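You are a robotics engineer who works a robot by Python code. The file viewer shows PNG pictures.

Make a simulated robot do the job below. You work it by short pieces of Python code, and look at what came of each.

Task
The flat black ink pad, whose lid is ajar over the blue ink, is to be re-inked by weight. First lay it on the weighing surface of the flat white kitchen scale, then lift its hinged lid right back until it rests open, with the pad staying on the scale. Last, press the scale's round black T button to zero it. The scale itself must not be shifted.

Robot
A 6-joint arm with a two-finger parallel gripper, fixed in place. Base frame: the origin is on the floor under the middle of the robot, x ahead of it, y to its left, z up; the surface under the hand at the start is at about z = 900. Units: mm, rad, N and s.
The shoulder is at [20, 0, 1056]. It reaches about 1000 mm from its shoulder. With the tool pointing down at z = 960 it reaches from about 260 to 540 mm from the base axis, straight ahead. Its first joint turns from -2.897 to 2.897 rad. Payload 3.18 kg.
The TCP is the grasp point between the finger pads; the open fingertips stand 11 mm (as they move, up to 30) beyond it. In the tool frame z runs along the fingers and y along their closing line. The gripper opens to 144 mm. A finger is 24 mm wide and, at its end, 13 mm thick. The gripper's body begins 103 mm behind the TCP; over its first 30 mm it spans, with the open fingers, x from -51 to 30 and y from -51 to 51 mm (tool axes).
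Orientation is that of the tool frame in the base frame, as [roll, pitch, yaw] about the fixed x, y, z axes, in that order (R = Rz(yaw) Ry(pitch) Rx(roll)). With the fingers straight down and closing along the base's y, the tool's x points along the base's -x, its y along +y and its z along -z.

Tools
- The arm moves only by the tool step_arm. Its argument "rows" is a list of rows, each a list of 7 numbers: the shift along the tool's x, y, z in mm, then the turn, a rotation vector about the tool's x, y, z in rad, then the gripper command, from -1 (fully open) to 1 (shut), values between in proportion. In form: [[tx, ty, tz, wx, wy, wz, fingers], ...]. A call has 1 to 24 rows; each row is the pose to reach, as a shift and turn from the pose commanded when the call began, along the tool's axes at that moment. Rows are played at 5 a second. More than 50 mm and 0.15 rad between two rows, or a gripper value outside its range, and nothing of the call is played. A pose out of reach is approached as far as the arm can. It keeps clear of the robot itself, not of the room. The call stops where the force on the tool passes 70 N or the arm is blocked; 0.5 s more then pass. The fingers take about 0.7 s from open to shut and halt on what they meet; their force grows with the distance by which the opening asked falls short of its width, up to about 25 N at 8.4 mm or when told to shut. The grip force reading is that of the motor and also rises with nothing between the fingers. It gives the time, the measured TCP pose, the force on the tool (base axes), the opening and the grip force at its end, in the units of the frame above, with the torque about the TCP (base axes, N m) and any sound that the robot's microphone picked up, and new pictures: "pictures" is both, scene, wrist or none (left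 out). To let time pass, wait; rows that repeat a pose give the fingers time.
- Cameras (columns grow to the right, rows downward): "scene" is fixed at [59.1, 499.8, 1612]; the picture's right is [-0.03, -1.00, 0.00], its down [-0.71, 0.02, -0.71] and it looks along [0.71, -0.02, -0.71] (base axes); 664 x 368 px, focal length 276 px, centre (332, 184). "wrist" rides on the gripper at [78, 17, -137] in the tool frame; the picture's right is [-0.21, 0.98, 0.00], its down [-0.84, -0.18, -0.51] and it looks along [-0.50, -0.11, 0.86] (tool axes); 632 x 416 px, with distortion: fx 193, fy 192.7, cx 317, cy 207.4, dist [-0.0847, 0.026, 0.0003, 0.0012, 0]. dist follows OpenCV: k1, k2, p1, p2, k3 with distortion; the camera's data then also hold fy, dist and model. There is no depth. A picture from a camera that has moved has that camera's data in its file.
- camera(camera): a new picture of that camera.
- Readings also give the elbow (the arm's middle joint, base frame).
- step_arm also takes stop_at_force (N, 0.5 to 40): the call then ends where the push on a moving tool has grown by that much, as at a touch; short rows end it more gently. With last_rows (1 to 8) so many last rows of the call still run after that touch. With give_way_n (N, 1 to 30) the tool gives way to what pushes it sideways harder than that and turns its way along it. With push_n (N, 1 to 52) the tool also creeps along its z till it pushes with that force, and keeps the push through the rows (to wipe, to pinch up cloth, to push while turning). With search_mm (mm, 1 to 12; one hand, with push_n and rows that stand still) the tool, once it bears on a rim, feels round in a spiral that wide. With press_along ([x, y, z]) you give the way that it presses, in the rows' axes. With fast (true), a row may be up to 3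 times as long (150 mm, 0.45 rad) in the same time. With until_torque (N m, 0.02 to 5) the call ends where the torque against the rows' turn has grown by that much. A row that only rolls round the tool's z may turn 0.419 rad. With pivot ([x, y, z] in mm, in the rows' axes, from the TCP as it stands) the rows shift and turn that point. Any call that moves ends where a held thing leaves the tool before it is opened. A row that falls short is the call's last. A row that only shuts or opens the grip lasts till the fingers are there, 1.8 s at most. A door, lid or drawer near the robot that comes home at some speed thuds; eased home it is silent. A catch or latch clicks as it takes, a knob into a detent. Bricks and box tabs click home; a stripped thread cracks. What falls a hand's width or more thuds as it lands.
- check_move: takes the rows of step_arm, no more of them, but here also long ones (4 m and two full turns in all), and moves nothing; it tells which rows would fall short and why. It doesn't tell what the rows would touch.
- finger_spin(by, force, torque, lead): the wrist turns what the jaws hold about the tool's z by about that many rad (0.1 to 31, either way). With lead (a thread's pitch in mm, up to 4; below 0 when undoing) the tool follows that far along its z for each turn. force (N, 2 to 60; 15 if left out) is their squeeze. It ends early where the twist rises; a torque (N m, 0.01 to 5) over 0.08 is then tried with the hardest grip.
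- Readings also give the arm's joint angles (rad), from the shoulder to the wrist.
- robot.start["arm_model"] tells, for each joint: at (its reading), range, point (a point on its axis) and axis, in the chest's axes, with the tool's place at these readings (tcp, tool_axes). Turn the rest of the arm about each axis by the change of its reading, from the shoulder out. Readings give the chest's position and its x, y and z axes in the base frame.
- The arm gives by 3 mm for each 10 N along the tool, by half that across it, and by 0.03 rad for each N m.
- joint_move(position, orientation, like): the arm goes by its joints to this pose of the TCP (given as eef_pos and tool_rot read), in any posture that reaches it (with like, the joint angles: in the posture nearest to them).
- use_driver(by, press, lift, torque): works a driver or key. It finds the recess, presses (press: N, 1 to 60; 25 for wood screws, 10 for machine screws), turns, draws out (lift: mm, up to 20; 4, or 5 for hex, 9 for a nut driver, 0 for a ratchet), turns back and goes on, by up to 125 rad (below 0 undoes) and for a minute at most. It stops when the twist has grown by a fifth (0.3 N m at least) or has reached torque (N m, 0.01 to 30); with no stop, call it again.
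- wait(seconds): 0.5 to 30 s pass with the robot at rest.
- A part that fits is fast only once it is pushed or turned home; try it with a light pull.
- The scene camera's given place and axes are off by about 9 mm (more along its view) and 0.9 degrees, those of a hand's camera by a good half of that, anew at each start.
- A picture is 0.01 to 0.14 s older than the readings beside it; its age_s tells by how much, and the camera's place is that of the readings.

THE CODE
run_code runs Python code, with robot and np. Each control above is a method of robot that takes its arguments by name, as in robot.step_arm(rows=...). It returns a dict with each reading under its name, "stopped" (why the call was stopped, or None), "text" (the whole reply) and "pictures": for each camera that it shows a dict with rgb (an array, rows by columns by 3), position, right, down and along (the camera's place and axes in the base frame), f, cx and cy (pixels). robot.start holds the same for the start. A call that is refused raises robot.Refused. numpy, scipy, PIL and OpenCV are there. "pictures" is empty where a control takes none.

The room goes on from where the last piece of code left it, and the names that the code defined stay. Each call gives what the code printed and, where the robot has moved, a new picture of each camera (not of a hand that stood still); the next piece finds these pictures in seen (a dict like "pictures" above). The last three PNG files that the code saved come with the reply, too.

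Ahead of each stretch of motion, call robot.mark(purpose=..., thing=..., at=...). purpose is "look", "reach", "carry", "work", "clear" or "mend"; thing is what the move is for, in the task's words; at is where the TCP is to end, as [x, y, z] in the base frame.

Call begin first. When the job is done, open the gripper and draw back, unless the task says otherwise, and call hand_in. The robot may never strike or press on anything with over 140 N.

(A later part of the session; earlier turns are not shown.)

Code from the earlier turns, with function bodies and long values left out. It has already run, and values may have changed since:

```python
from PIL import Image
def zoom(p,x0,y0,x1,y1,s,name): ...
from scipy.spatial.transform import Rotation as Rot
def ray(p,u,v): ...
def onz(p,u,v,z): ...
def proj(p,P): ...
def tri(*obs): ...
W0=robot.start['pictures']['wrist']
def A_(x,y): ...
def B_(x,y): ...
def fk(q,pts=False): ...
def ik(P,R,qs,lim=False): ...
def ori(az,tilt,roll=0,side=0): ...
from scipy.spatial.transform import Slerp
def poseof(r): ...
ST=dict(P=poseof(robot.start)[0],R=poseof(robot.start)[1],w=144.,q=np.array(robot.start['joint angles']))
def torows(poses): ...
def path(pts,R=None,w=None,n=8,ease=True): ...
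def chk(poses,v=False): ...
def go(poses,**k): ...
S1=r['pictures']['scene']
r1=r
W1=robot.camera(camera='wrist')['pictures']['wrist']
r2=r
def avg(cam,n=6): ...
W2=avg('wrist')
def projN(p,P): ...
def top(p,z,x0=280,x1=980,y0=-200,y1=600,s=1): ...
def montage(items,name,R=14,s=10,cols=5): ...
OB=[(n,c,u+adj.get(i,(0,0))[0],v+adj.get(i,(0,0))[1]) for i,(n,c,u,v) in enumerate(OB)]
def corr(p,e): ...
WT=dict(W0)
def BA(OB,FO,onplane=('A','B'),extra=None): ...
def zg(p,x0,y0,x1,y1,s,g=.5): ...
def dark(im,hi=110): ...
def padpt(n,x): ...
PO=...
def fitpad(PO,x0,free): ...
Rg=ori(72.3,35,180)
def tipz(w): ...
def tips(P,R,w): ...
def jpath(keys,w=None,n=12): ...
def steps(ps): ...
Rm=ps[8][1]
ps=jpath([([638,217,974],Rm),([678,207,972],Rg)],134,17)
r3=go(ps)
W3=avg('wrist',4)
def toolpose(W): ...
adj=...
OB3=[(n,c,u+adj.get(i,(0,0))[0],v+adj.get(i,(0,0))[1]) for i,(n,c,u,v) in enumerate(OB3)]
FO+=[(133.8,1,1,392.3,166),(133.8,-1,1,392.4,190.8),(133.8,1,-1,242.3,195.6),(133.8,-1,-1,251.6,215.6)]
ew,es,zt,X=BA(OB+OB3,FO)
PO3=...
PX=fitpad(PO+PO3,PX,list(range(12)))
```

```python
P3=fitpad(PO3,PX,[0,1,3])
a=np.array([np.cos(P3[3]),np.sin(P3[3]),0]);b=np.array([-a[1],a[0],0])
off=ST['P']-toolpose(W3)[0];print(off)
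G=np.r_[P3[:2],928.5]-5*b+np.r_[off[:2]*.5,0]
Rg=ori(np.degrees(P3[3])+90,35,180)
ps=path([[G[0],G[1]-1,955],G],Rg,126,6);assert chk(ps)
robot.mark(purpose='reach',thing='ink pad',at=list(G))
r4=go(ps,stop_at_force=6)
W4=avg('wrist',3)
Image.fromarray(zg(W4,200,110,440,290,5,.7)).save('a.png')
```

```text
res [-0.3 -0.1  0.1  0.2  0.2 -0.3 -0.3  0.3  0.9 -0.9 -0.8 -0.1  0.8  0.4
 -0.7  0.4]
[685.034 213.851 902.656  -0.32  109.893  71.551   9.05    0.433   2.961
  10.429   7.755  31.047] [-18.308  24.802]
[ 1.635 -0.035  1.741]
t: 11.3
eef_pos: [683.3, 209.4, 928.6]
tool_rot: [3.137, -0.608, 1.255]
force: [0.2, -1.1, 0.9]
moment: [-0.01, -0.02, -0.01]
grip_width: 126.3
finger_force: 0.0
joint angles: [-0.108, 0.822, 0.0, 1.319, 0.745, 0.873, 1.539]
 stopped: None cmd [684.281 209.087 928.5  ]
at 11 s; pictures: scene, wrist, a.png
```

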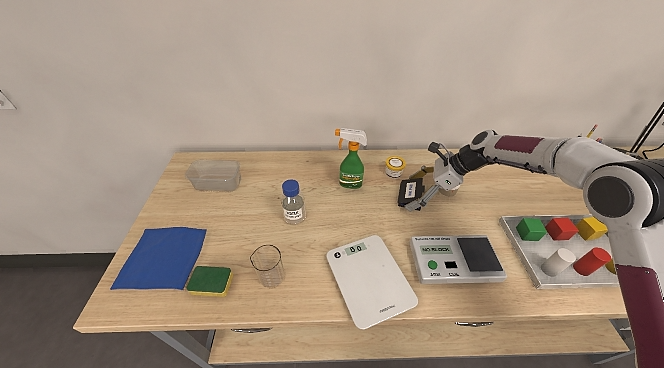

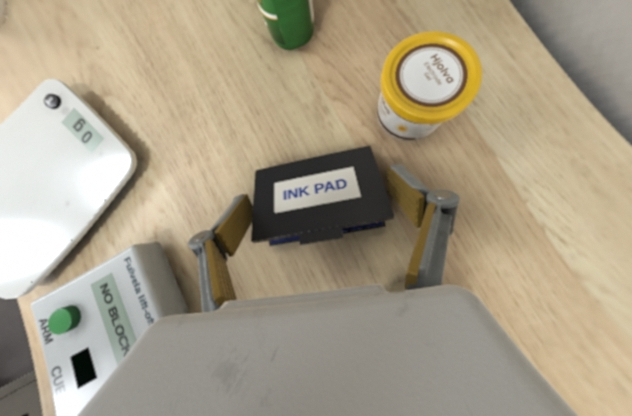

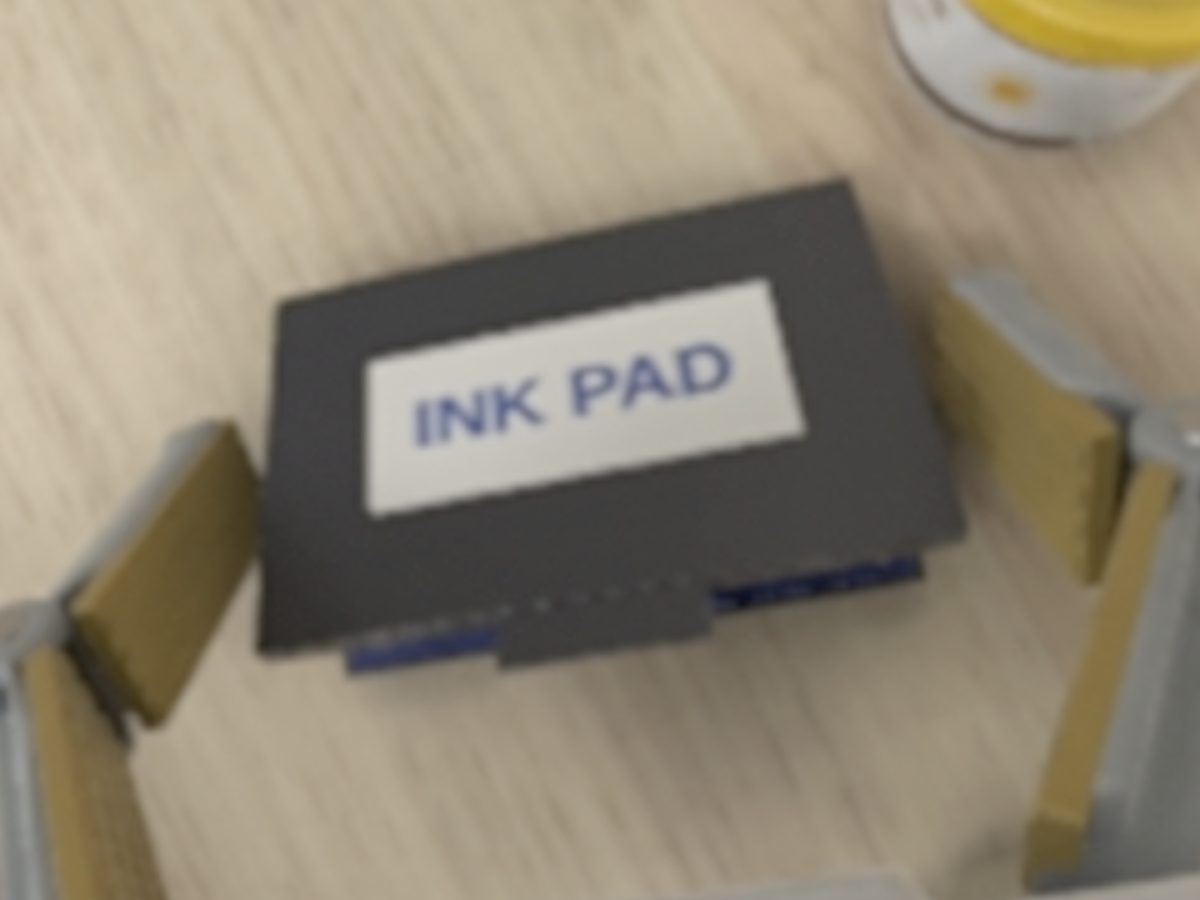

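```python
def Z5(x,y,x0=200,y0=110): return x0+x/5,y0+y/5
PO4=[(('l',-1,1,1),'W4',*Z5(276,301)),(('l',1,1,1),'W4',*Z5(850,176)),(('l',1,-1,0),'W4',*Z5(968,540)),(('l',-1,-1,0),'W4',*Z5(260,659)),(('b',-1,-1,0),'W4',*Z5(349,677)),(('b',1,-1,0),'W4',*Z5(925,579))]
P4=fitpad(PO4,PX,[0,1,2,3]);print(toolpose(W4)[0],(P4[:3]-toolpose(W4)[0])@a)
Gc=G-[0,0,1.0]
r5=go([(Gc,Rg,116),(Gc,Rg,108),(Gc,Rg,101),(Gc,Rg,101),(Gc,Rg,101)])
W5=avg('wrist',2)
Image.fromarray(zg(W5,200,110,440,290,5,.7)).save('a.png')
```

```text
res [-0.5  0.   0.4  0.4  0.7  0.1 -0.5  0.7  1.2 -1.  -1.3 -0.4]
[683.187 213.351 903.993  -0.314 109.893  71.551   9.05    0.433   2.961
  10.429   7.755  31.047] [-17.969  24.802]
[681.785 209.806 928.108] 0.21757524877325113
t: 12.8
eef_pos: [682.1, 210.2, 927.4]
tool_rot: [3.139, -0.608, 1.255]
force: [-0.6, 0.3, 0.3]
mean force: [-0.35, -0.04, 0.16]
moment: [0.01, 0.0, -0.02]
grip_width: 110.2
finger_force: 23.7
joint angles: [-0.108, 0.822, 0.0, 1.319, 0.747, 0.871, 1.538]
 stopped: None cmd [684.281 209.087 927.5  ]
at 13 s; pictures: scene, wrist, a.png
```

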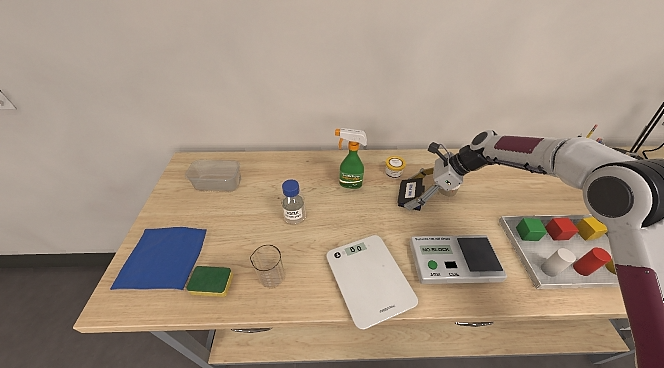

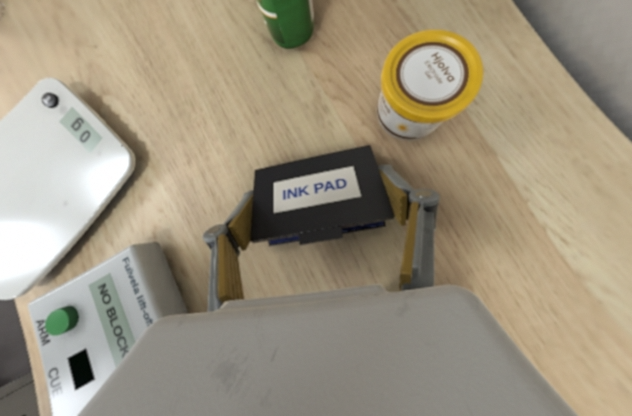

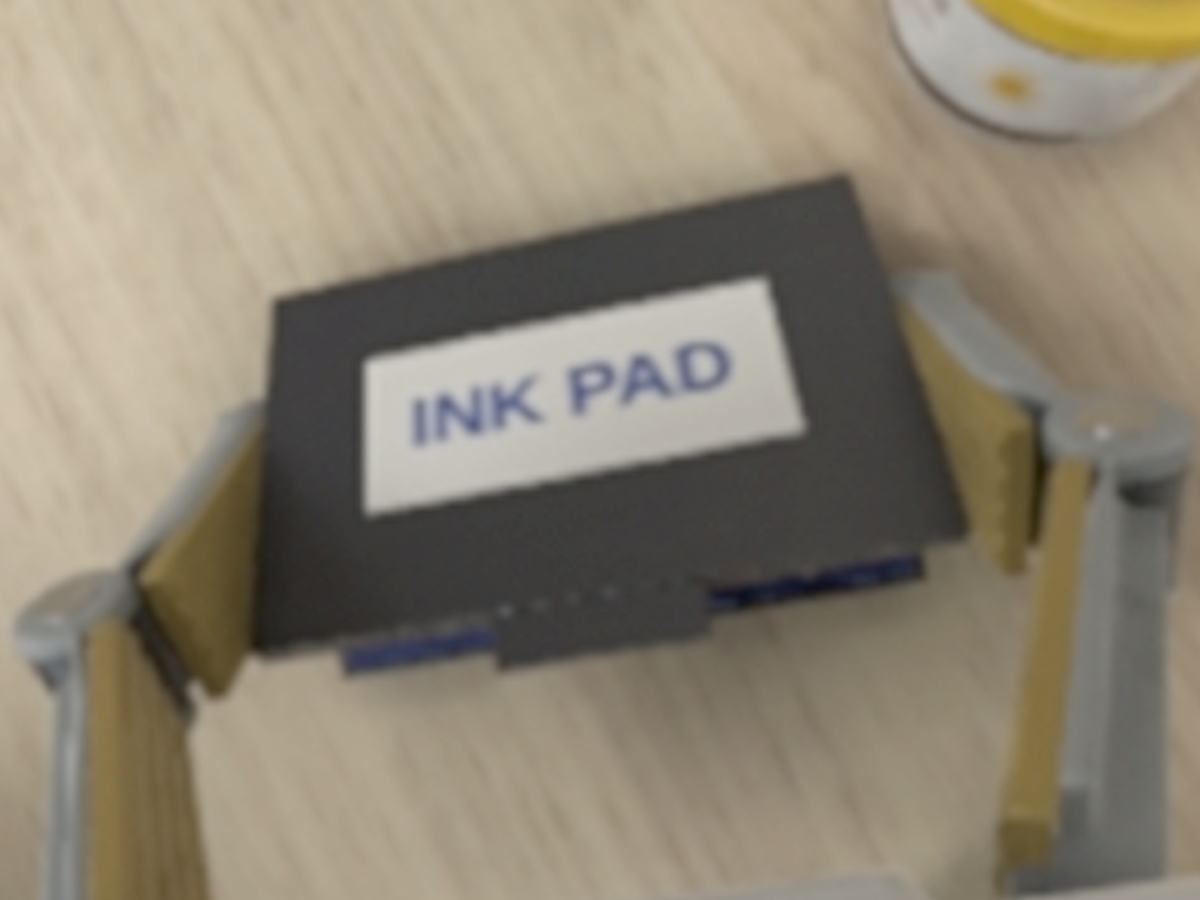

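```python
Sc=corr(S1,es);cs=np.array([onz(Sc,*B_(x,y),918.7) for x,y in((80,215),(505,65),(845,635),(350,855))]);SC=cs.mean(0)
u=(cs[0]+cs[1]-cs[2]-cs[3]);u/=np.linalg.norm(u);v=np.array([-u[1],u[0],0]);azs=np.degrees(np.arctan2(u[1],u[0]));print(SC,azs)
PL=SC-18*u-(18+5)*v;PL[2]=944.2
Rp=ori(azs+90,35,180)
ps=path([[674,216,958],[610,275,980],[490,345,984],[PL[0]+6,PL[1],968],[PL[0],PL[1],957]],Rp,101,17)
print(steps(ps));assert chk(ps)
robot.mark(purpose='carry',thing='ink pad',at=list(PL))
r6=go(ps)
W6=avg('wrist',3);S6=avg('scene',2)
Image.fromarray(zg(W6,160,50,480,300,4,.9)).save('a.png')
Image.fromarray(zg(S6,315,215,455,335,8,.9)).save('b.png')
```

```text
[397.416 391.482 918.7  ] 19.387557411038323
(np.float64(29.339314281735923), np.float64(0.05027063435529683))
[668.3 220.7 962.8] [-0.118  0.773  0.     1.302  0.714  0.962  1.539] 0.0 False
[654.6 233.9 970.1] [-0.139  0.748  0.     1.327  0.714  0.971  1.525] 0.0 False
[635.9 252.3 976. ] [-0.17   0.718  0.     1.368  0.718  0.97   1.508] 0.0 False
[614.7 271.3 979.6] [-0.204  0.687  0.     1.415  0.725  0.965  1.486] 0.0 False
Traceback (most recent call last):
  File "code23", line 7, in <module>
    print(steps(ps));assert chk(ps)
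                            ~~~^^^^
AssertionError
at 13 s; pictures: none, as the robot has not moved
```

```python
ps=path([[672,218,953],[606,282,971],[490,350,978],[PL[0]+6,PL[1],967],[PL[0],PL[1],957]],Rp,101,17)
print(steps(ps));assert chk(ps)
robot.mark(purpose='carry',thing='ink pad',at=list(PL))
r6=go(ps)
W6=avg('wrist',3);S6=avg('scene',2)
Image.fromarray(zg(W6,160,50,480,300,4,.9)).save('a.png')
Image.fromarray(zg(S6,315,215,455,335,8,.9)).save('b.png')
```

```text
(np.float64(29.05937665918537), np.float64(0.05027063435529683))
t: 16.7
eef_pos: [386.7, 363.0, 957.0]
tool_rot: [3.141, -0.609, 1.914]
force: [0.0, -0.2, -1.3]
moment: [0.0, 0.01, 0.0]
grip_width: 110.2
finger_force: 23.5
joint angles: [-0.485, 0.464, 0.0, 1.913, 0.84, 0.866, 1.119]
 stopped: None cmd [388.072 363.811 957.   ]
at 17 s; pictures: scene, wrist, a.png, b.png
```

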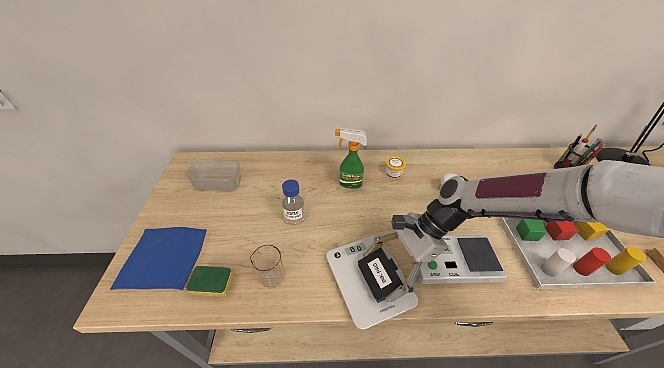

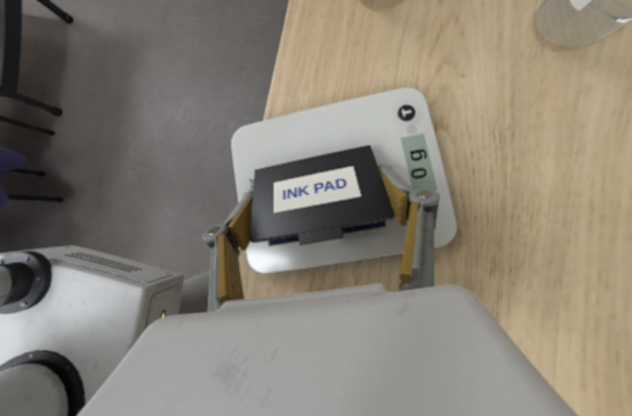

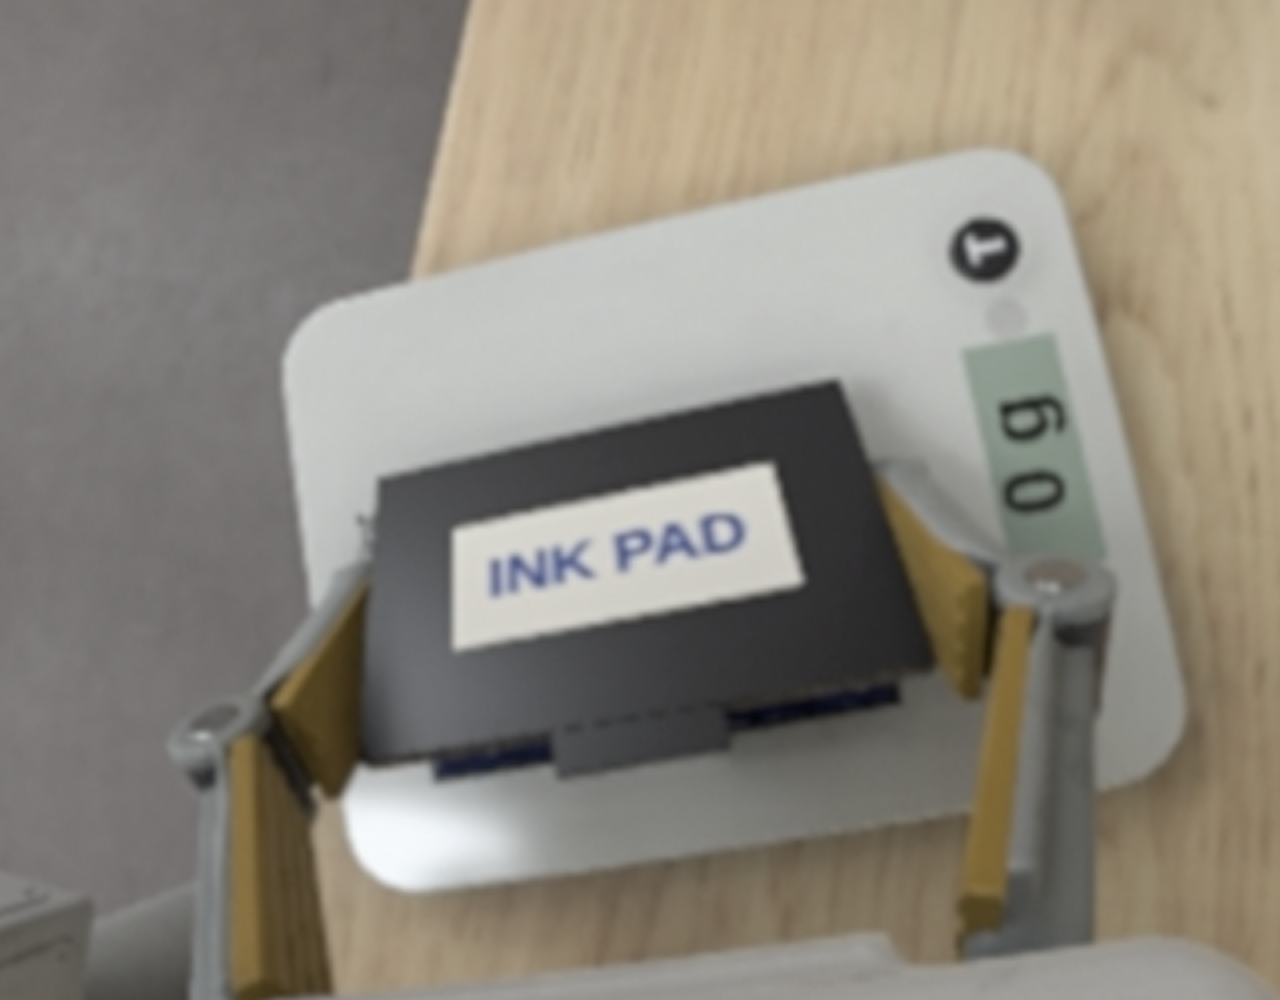

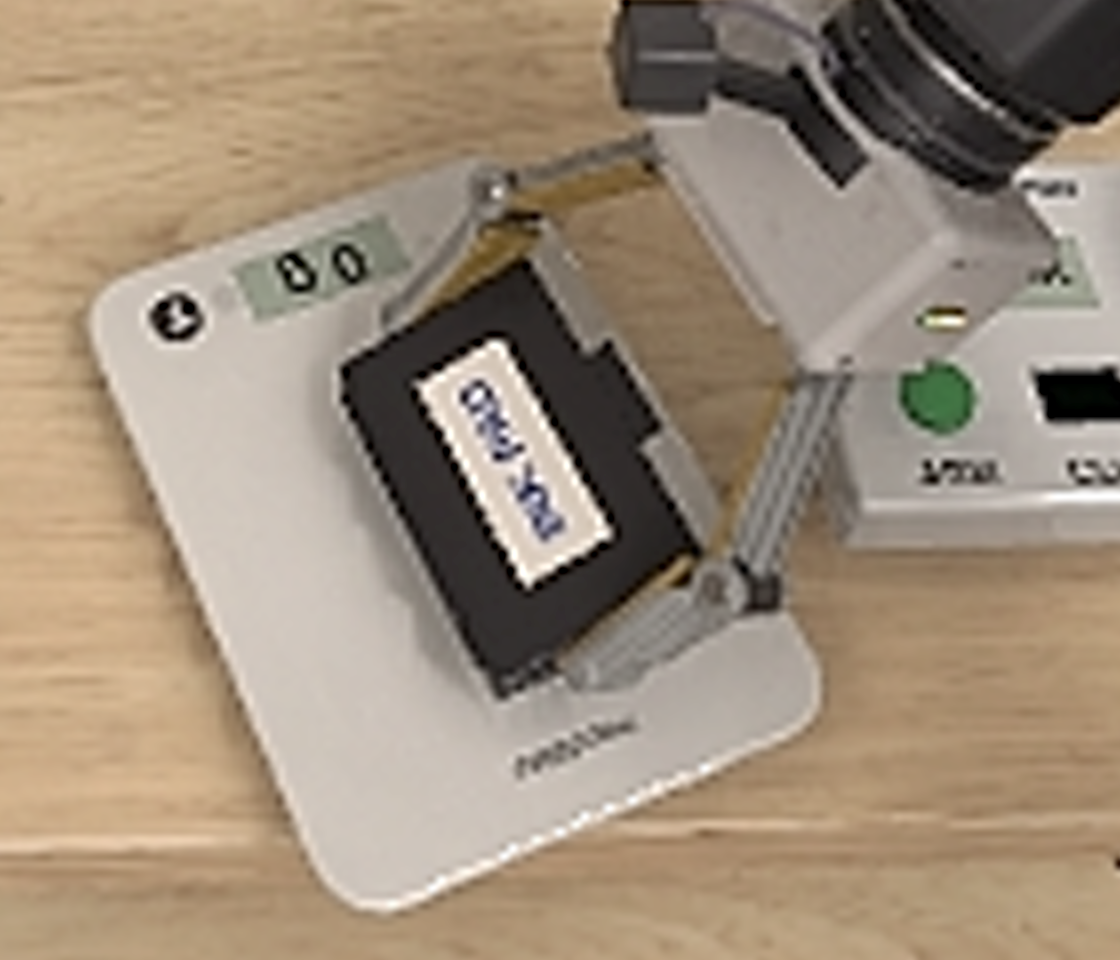

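```python
ps=[(np.r_[PL[:2],z],Rp,101) for z in (953,950,948,946.5,945.3,944.2,943.1,942,941,940,939,938)]
r7=go(ps,stop_at_force=2.5)
W7=avg('wrist',2)
Image.fromarray(zg(W7,160,50,480,300,4,.9)).save('a.png')
```

```text
t: 18.7
eef_pos: [385.1, 364.0, 946.2]
tool_rot: [3.139, -0.609, 1.915]
force: [-0.7, -0.2, -0.2]
moment: [0.02, -0.03, 0.0]
grip_width: 110.2
finger_force: 23.2
joint angles: [-0.487, 0.483, 0.0, 1.92, 0.857, 0.845, 1.094]
 stopped: stopped in row 8: the force on the tool changed by as much as was asked; the commanded pose now lies on the row's line, as far along as the tool got cmd [385.1 364.  946.2]
at 19 s; pictures: scene, wrist, a.png
```

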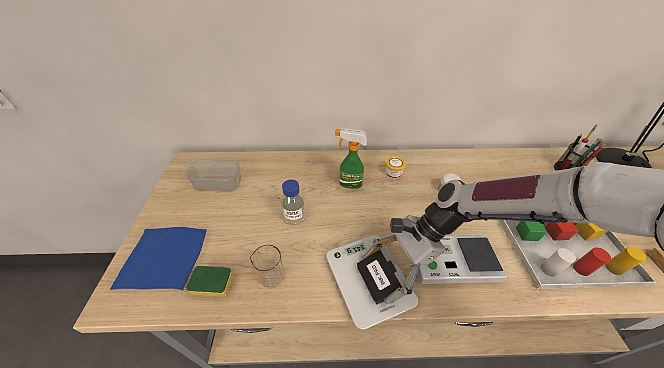

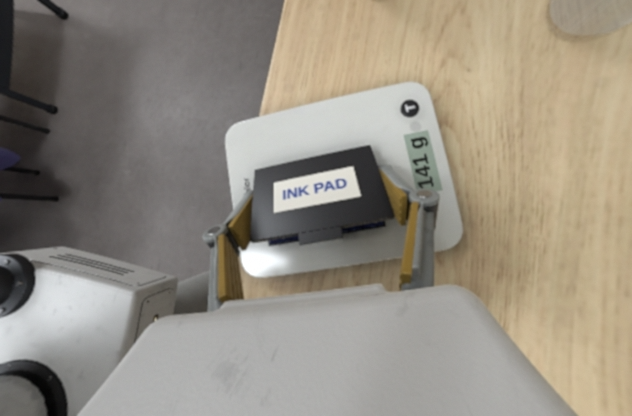

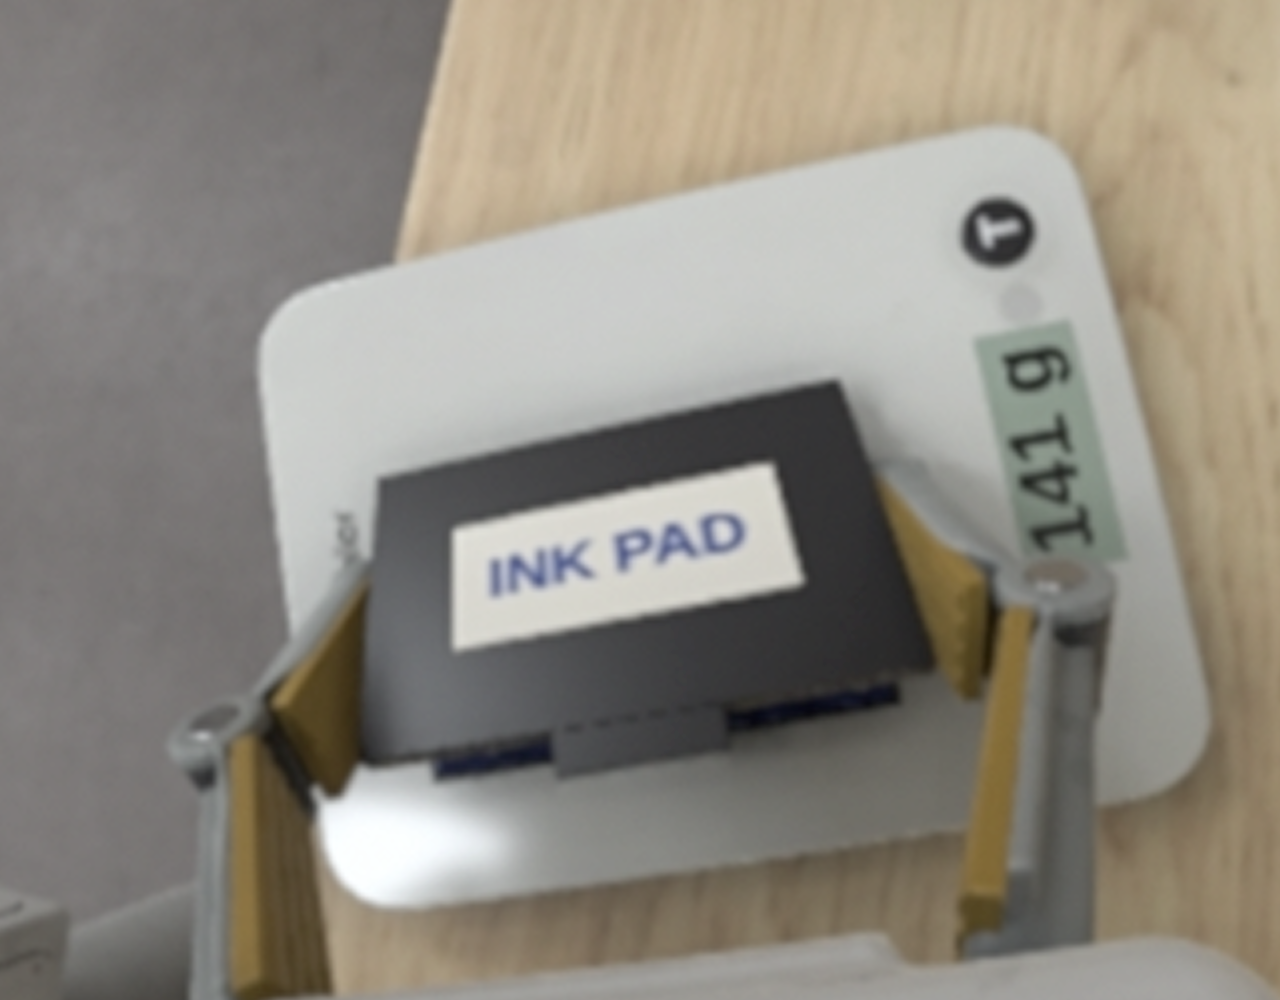

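```python
ST['P']=np.r_[PL[:2],946.0];ST['R']=Rp
Pdown=ST['P'].copy();zs=920.3
H0=np.r_[(PL+40.8*v)[:2],zs]
def sh(s,h): return H0+s*v+[0,0,h]
ps=[(Pdown,Rp,114),(Pdown,Rp,124),(Pdown,Rp,126),(sh(-42,26.5),Rp,126),(sh(-48,29),Rp,126),(sh(-60,33),Rp,126),(sh(-75,37),Rp,126),(sh(-88,39),Rp,126),(sh(-94,39.5),Rp,120),(sh(-95,39.5),Rp,85),(sh(-95,39.5),Rp,45),(sh(-94,39),Rp,10),(sh(-93,38),Rp,0)]
assert chk(ps)
robot.mark(purpose='clear',thing='ink pad',at=list(sh(-88,39)))
r8=go(ps[:3])
robot.mark(purpose='reach',thing="ink pad's hinged lid",at=list(ps[-1][0]))
r8=go(ps[3:])
W8=avg('wrist',3);S8=avg('scene',3)
Image.fromarray(zg(W8,160,20,480,270,4,.9)).save('a.png')
Image.fromarray(zg(S8,315,215,455,335,8,.9)).save('b.png')
```

```text
t: 20.1
eef_pos: [386.2, 363.2, 946.1]
tool_rot: [3.137, -0.609, 1.915]
force: [-0.3, -0.4, -0.4]
mean force: [0.04, -0.06, 0.25]
moment: [0.02, 0.01, 0.03]
grip_width: 124.4
finger_force: 0.0
joint angles: [-0.485, 0.482, 0.0, 1.922, 0.857, 0.845, 1.093]
 stopped: None cmd [388.072 363.811 946.   ]
t: 22.9
eef_pos: [402.8, 314.2, 956.8]
tool_rot: [3.136, -0.612, 1.914]
force: [-0.1, 0.9, 0.9]
moment: [0.01, -0.02, 0.0]
grip_width: 0.1
finger_force: 19.5
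joint angles: [-0.374, 0.454, 0.0, 1.932, 0.812, 0.915, 1.04]
 stopped: None cmd [405.4   314.571 958.3  ]
at 23 s; pictures: scene, wrist, a.png, b.png
```

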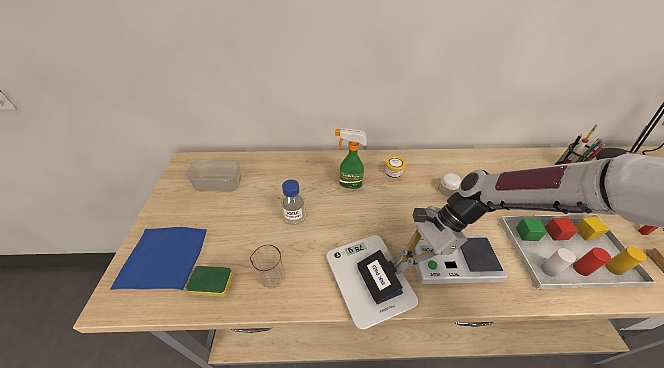

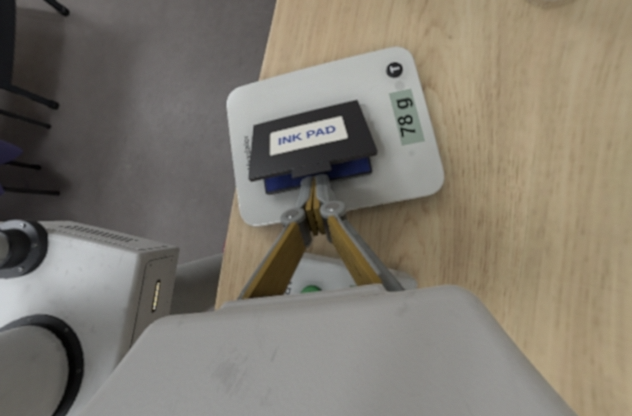

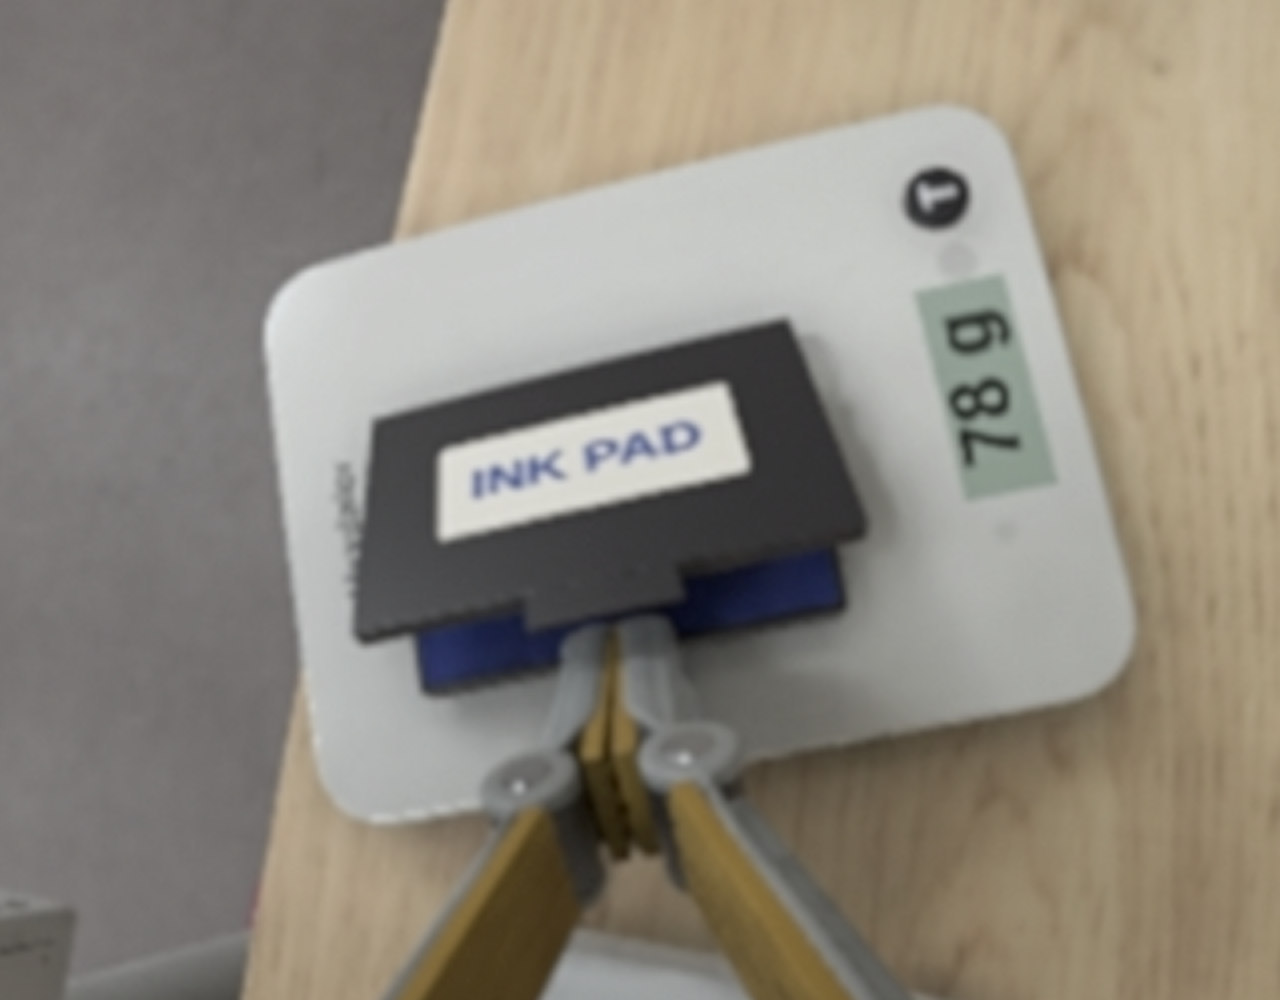

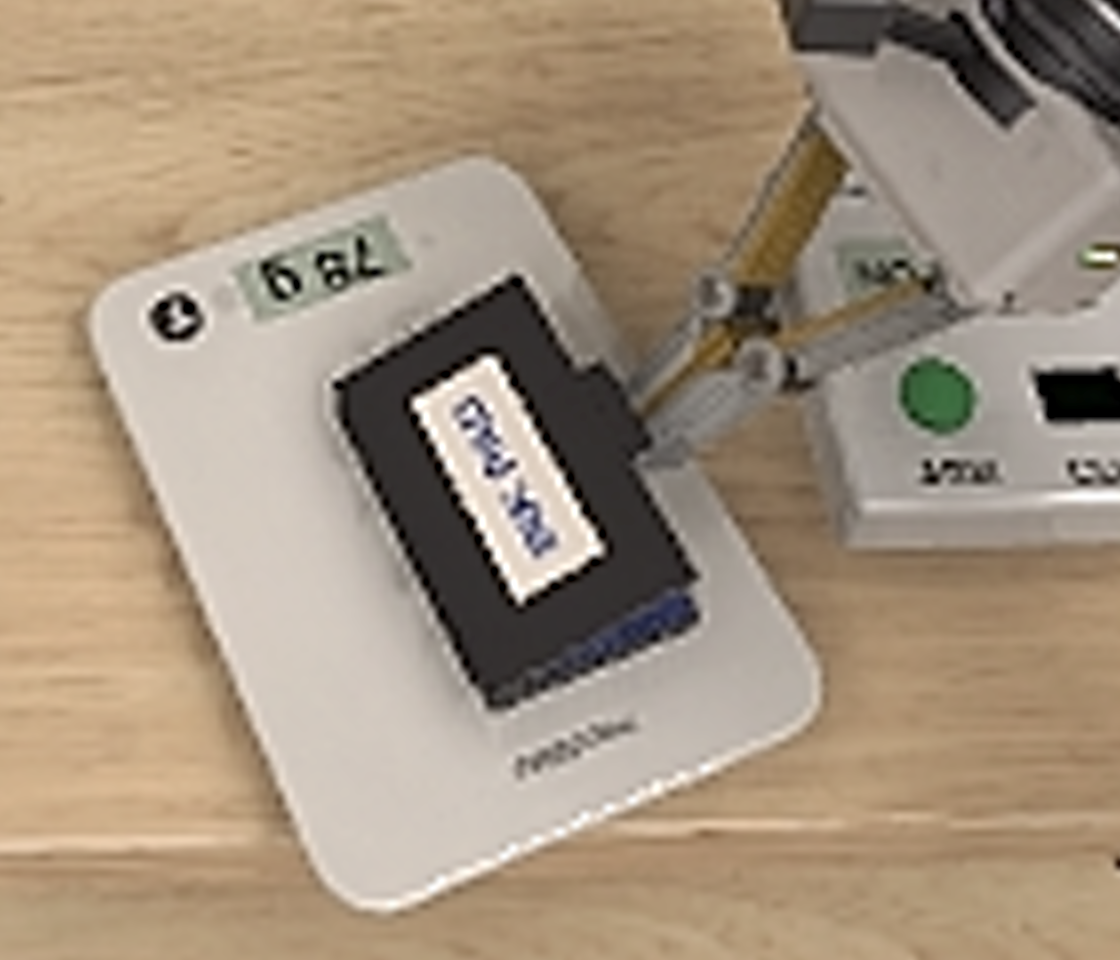

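```python
def Z4(x,y): return 160+x/4,20+y/4
PO8=[(('l',-1,1,1),'W8',*Z4(373,421)),(('l',1,1,1),'W8',*Z4(790,317)),(('l',1,-1,0),'W8',*Z4(868,536)),(('l',-1,-1,0),'W8',*Z4(356,645)),(('b',-1,-1,0),'W8',*Z4(424,698)),(('b',1,-1,0),'W8',*Z4(848,610)),(('t',-1,-1,0),'W8',*Z4(527,633)),(('t',1,-1,0),'W8',*Z4(686,600))]
x0=PX.copy();x0[:4]=[386,368,920,.34]
P8=fitpad(PO8,x0,[0,1,2,3,7])
hg=padpt(('l',0,1,0),P8);tp=toolpose(W8)[0];print('hinge',hg,'H0',H0,'tool',tp,'cmd',ST['P']);d=tp-hg;print('tool rel hinge',d@u,d@v,d[2])
wt=corr(WT,ew);o,dd=ray(wt,*Z4(612,620));print('tip',o+dd*(11.6-o[0])/dd[0])
HG=hg+(ST['P']-tp)
xh=Rp[:,0];zh=Rp[:,2]
def lidpose(th,R=Rp,rc=None):
    t=np.radians(th);e=-v*np.cos(t)+np.array([0,0,np.sin(t)])
    if th<=55: return HG+79*e-R@np.array([12,0,26-15.5])
    rc=np.interp(th,[55,90],[63.5,58]) if rc is None else rc
    return HG+rc*e-R@np.array([12,0,26])
chk([(lidpose(t),Rp,0) for t in range(25,135,10)],True)
```

```text
res [-0.9 -0.3  0.   0.1  0.5 -0.6 -0.4 -0.4  0.9 -0.3 -0.7  0.5  1.2  0.2
 -0.9  0.6]
[385.508 367.457 922.704   0.351 109.893  71.551   9.05    0.424   2.961
  10.429   7.755  31.047] [20.092 24.307]
hinge [373.218 401.056 933.132] H0 [374.528 402.297 920.3  ] tool [404.152 314.26  956.429] cmd [405.4   314.571 958.3  ]
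tool rel hinge 0.36751428463292823 -92.14265871943529 23.296662344147876
tip [11.6   -1.088 29.058]
[403.5 318.9 970.1] [-0.383  0.433  0.     1.913  0.79   0.938  1.087] 0.0 True
[401.2 325.4 982. ] [-0.398  0.415  0.     1.899  0.779  0.953  1.124] 0.0 True
[398.3 333.7 992.6] [-0.417  0.401  0.     1.885  0.771  0.963  1.16 ] 0.0 False
[ 394.8  343.7 1001.4] [-0.439  0.391  0.     1.871  0.765  0.969  1.196] 0.0 False
[ 391.4  353.3 1005.5] [-0.461  0.387  0.     1.862  0.764  0.966  1.221] 0.0 False
[ 387.9  363.3 1007.7] [-0.483  0.387  0.     1.854  0.766  0.959  1.243] 0.0 True
[ 384.4  373.2 1008. ] [-0.505  0.391  0.     1.848  0.769  0.95   1.26 ] 0.0 True
[ 381.   382.8 1007.2] [-0.526  0.396  0.     1.843  0.773  0.938  1.275] 0.0 True
[ 377.7  392.2 1005.4] [-0.547  0.402  0.     1.838  0.779  0.926  1.288] 0.0 True
[ 374.5  401.1 1002. ] [-0.566  0.411  0.     1.835  0.786  0.911  1.296] 0.0 True
[371.6 409.4 996.9] [-0.584  0.422  0.     1.834  0.795  0.894  1.3  ] 0.0 True
at 23 s; pictures: none, as the robot has not moved
```

```python
Rl=Rp@Rot.from_euler('x',-4,degrees=True).as_matrix()
HG=HG-[0,0,1]
def lidpose(th,R=Rl):
    t=np.radians(th);e=-v*np.cos(t)+np.array([0,0,np.sin(t)])
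    if th<=55: return HG+79*e-R@np.array([12,0,28-17])
    return HG+np.interp(th,[55,90],[62,59])*e-R@np.array([12,0,28])
sl=Slerp([0,1],Rot.from_matrix([Rp,Rl]))
ps=[(ST['P']+3*v+[0,0,4],Rp,0),(lidpose(24.5,Rp)-1*v-[0,0,1],Rp,0)]
for i,t in enumerate((27,31,36,41,46,51,56,60)):
    R=sl(min(1,(i+1)/4)).as_matrix();ps.append((lidpose(t,R),R,0))
assert chk(ps,True)
robot.mark(purpose='work',thing="ink pad's hinged lid",at=list(lidpose(110)))
r9=go(ps)
W9=avg('wrist',3);S9=avg('scene',3)
Image.fromarray(zg(W9,160,50,480,300,4,.8)).save('a.png')
Image.fromarray(zg(S9,315,215,455,335,8,.9)).save('b.png')
```

```text
[404.4 317.4 962.3] [-0.38   0.446  0.     1.919  0.799  0.926  1.068] 0.0 True
[404.  317.4 967.9] [-0.38   0.436  0.     1.915  0.792  0.936  1.08 ] 0.0 True
[403.  319.7 972. ] [-0.386  0.42   0.     1.927  0.803  0.92   1.081] 0.0 True
[401.9 322.1 976.8] [-0.392  0.404  0.     1.939  0.812  0.905  1.083] 0.0 True
[400.5 325.7 982.6] [-0.402  0.385  0.     1.949  0.82   0.89   1.09 ] 0.0 True
[398.9 329.7 987.9] [-0.412  0.368  0.     1.958  0.829  0.874  1.098] 0.0 True
[397.3 334.1 992.9] [-0.423  0.361  0.     1.951  0.823  0.878  1.118] 0.0 True
[395.6 339.  997.5] [-0.434  0.356  0.     1.944  0.819  0.88   1.137] 0.0 True
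[ 392.7  343.7 1001.3] [-0.446  0.349  0.     1.942  0.816  0.88   1.155] 0.0 True
[ 391.4  347.3 1003.3] [-0.455  0.347  0.     1.938  0.814  0.88   1.166] 0.0 True
t: 25.5
eef_pos: [389.7, 348.0, 1002.4]
tool_rot: [3.073, -0.608, 1.91]
force: [-0.1, 0.5, -1.0]
moment: [-0.03, 0.0, 0.01]
grip_width: 0.1
finger_force: 19.5
joint angles: [-0.457, 0.351, 0.0, 1.939, 0.813, 0.876, 1.166]
 stopped: None cmd [ 391.424  347.293 1003.323]
at 25 s; pictures: scene, wrist, a.png, b.png
```

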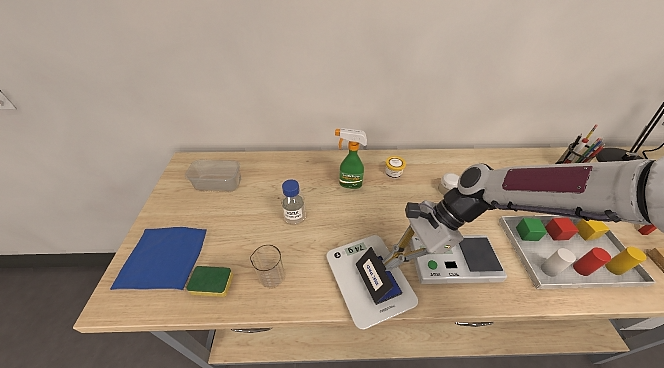

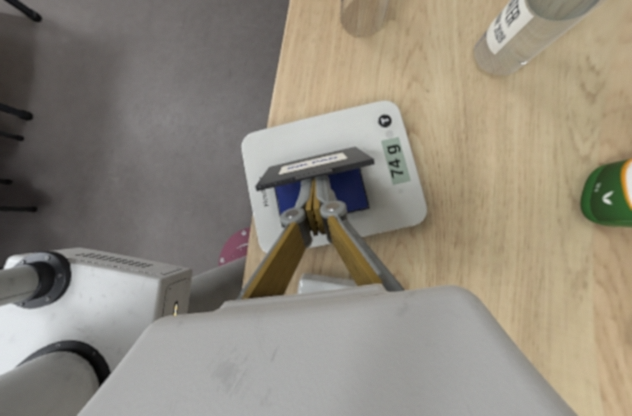

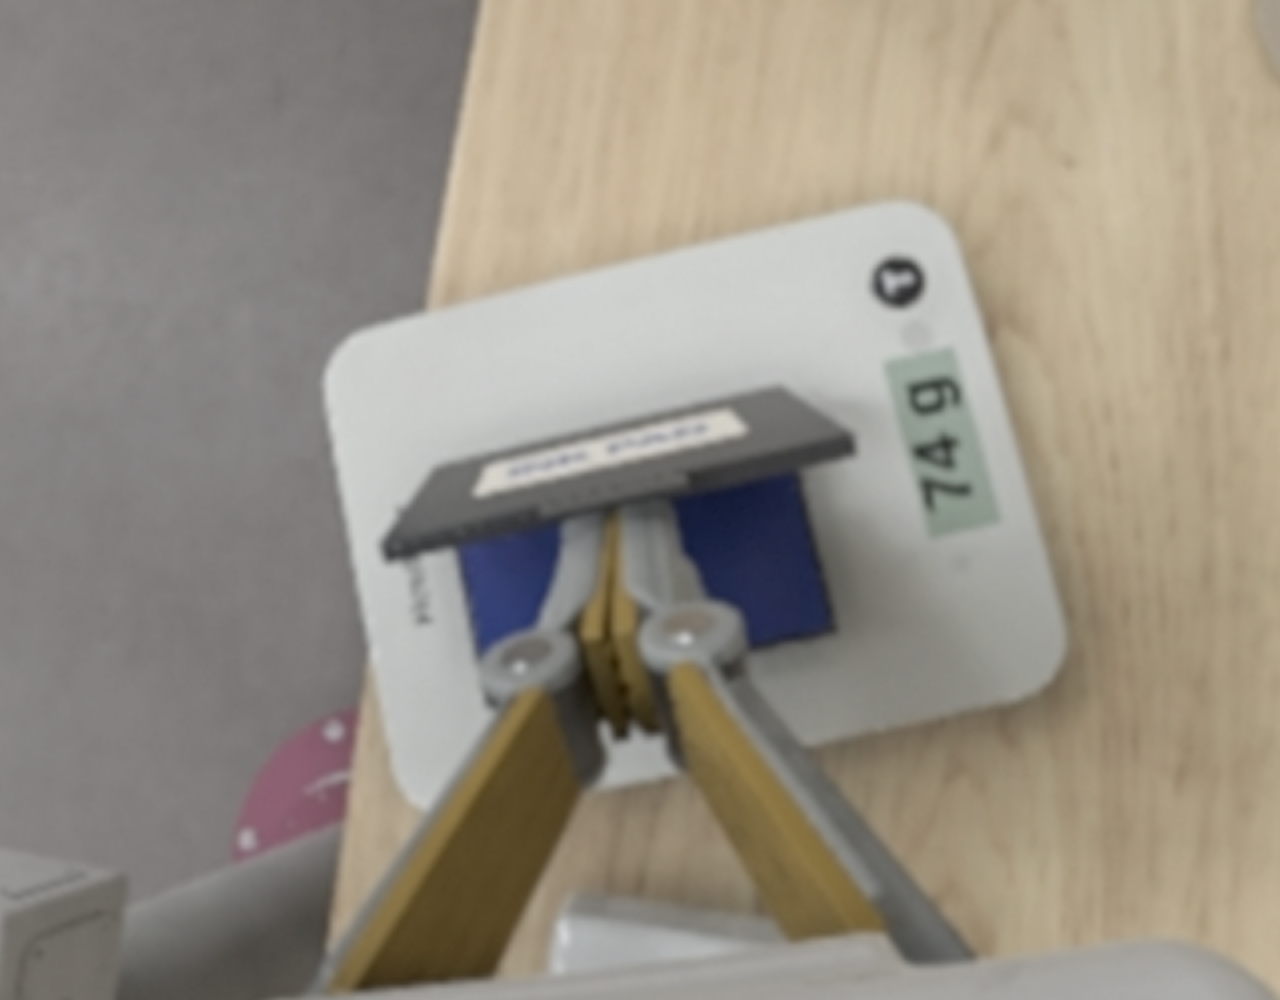

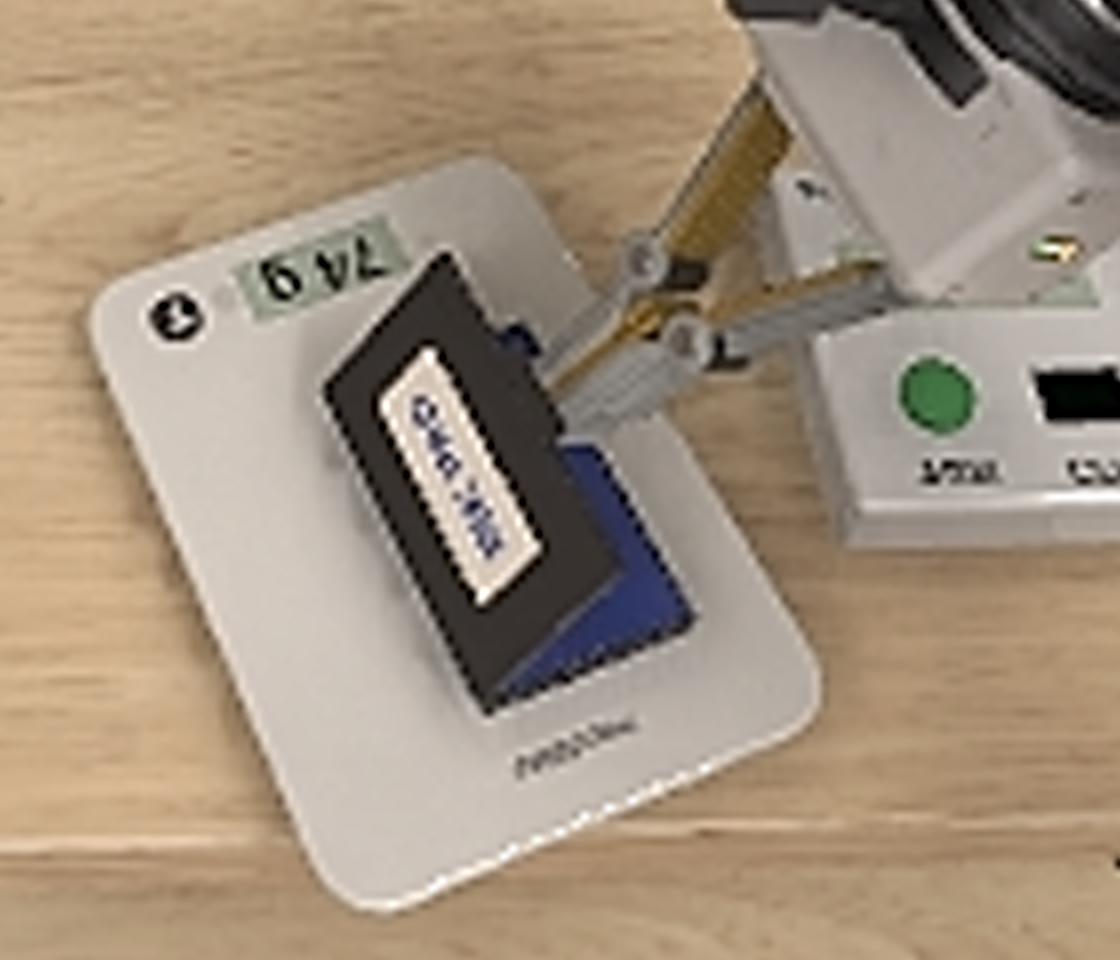

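```python
ps=[(lidpose(t),Rl,0) for t in (64,69,75,81,86,91,95,99,102,105)]
assert chk(ps)
r10=go(ps);print(r10['text'][-200:])
W10=avg('wrist',3);S10=avg('scene',3)
Image.fromarray(zg(W10,160,50,480,300,4,.8)).save('a.png')
Image.fromarray(zg(S10,315,215,455,335,8,.9)).save('b.png')
```

```text
t: 27.8
eef_pos: [375.4, 391.8, 1006.4]
tool_rot: [3.075, -0.608, 1.908]
force: [-0.6, -0.2, 0.2]
moment: [0.01, 0.03, -0.03]
grip_width: 0.1
finger_force: 19.7
joint angles: [-0.557, 0.361, 0.0, 1.908, 0.82, 0.836, 1.255]
 stopped: None cmd [ 376.136  390.737 1006.99 ]
0.836, 1.255]
elbow: [168.1, 90.3, 1411.5]
joints allow a turn about the tool's z of: [1.745, -4.189]
chest position: [0.9, 0.3, 1055.0]
chest axes: [[1.0, 0.0, 0.0], [0.0, 1.0, 0.0], [0.0, 0.0, 1.0]]
at 28 s; pictures: scene, wrist, a.png, b.png
```

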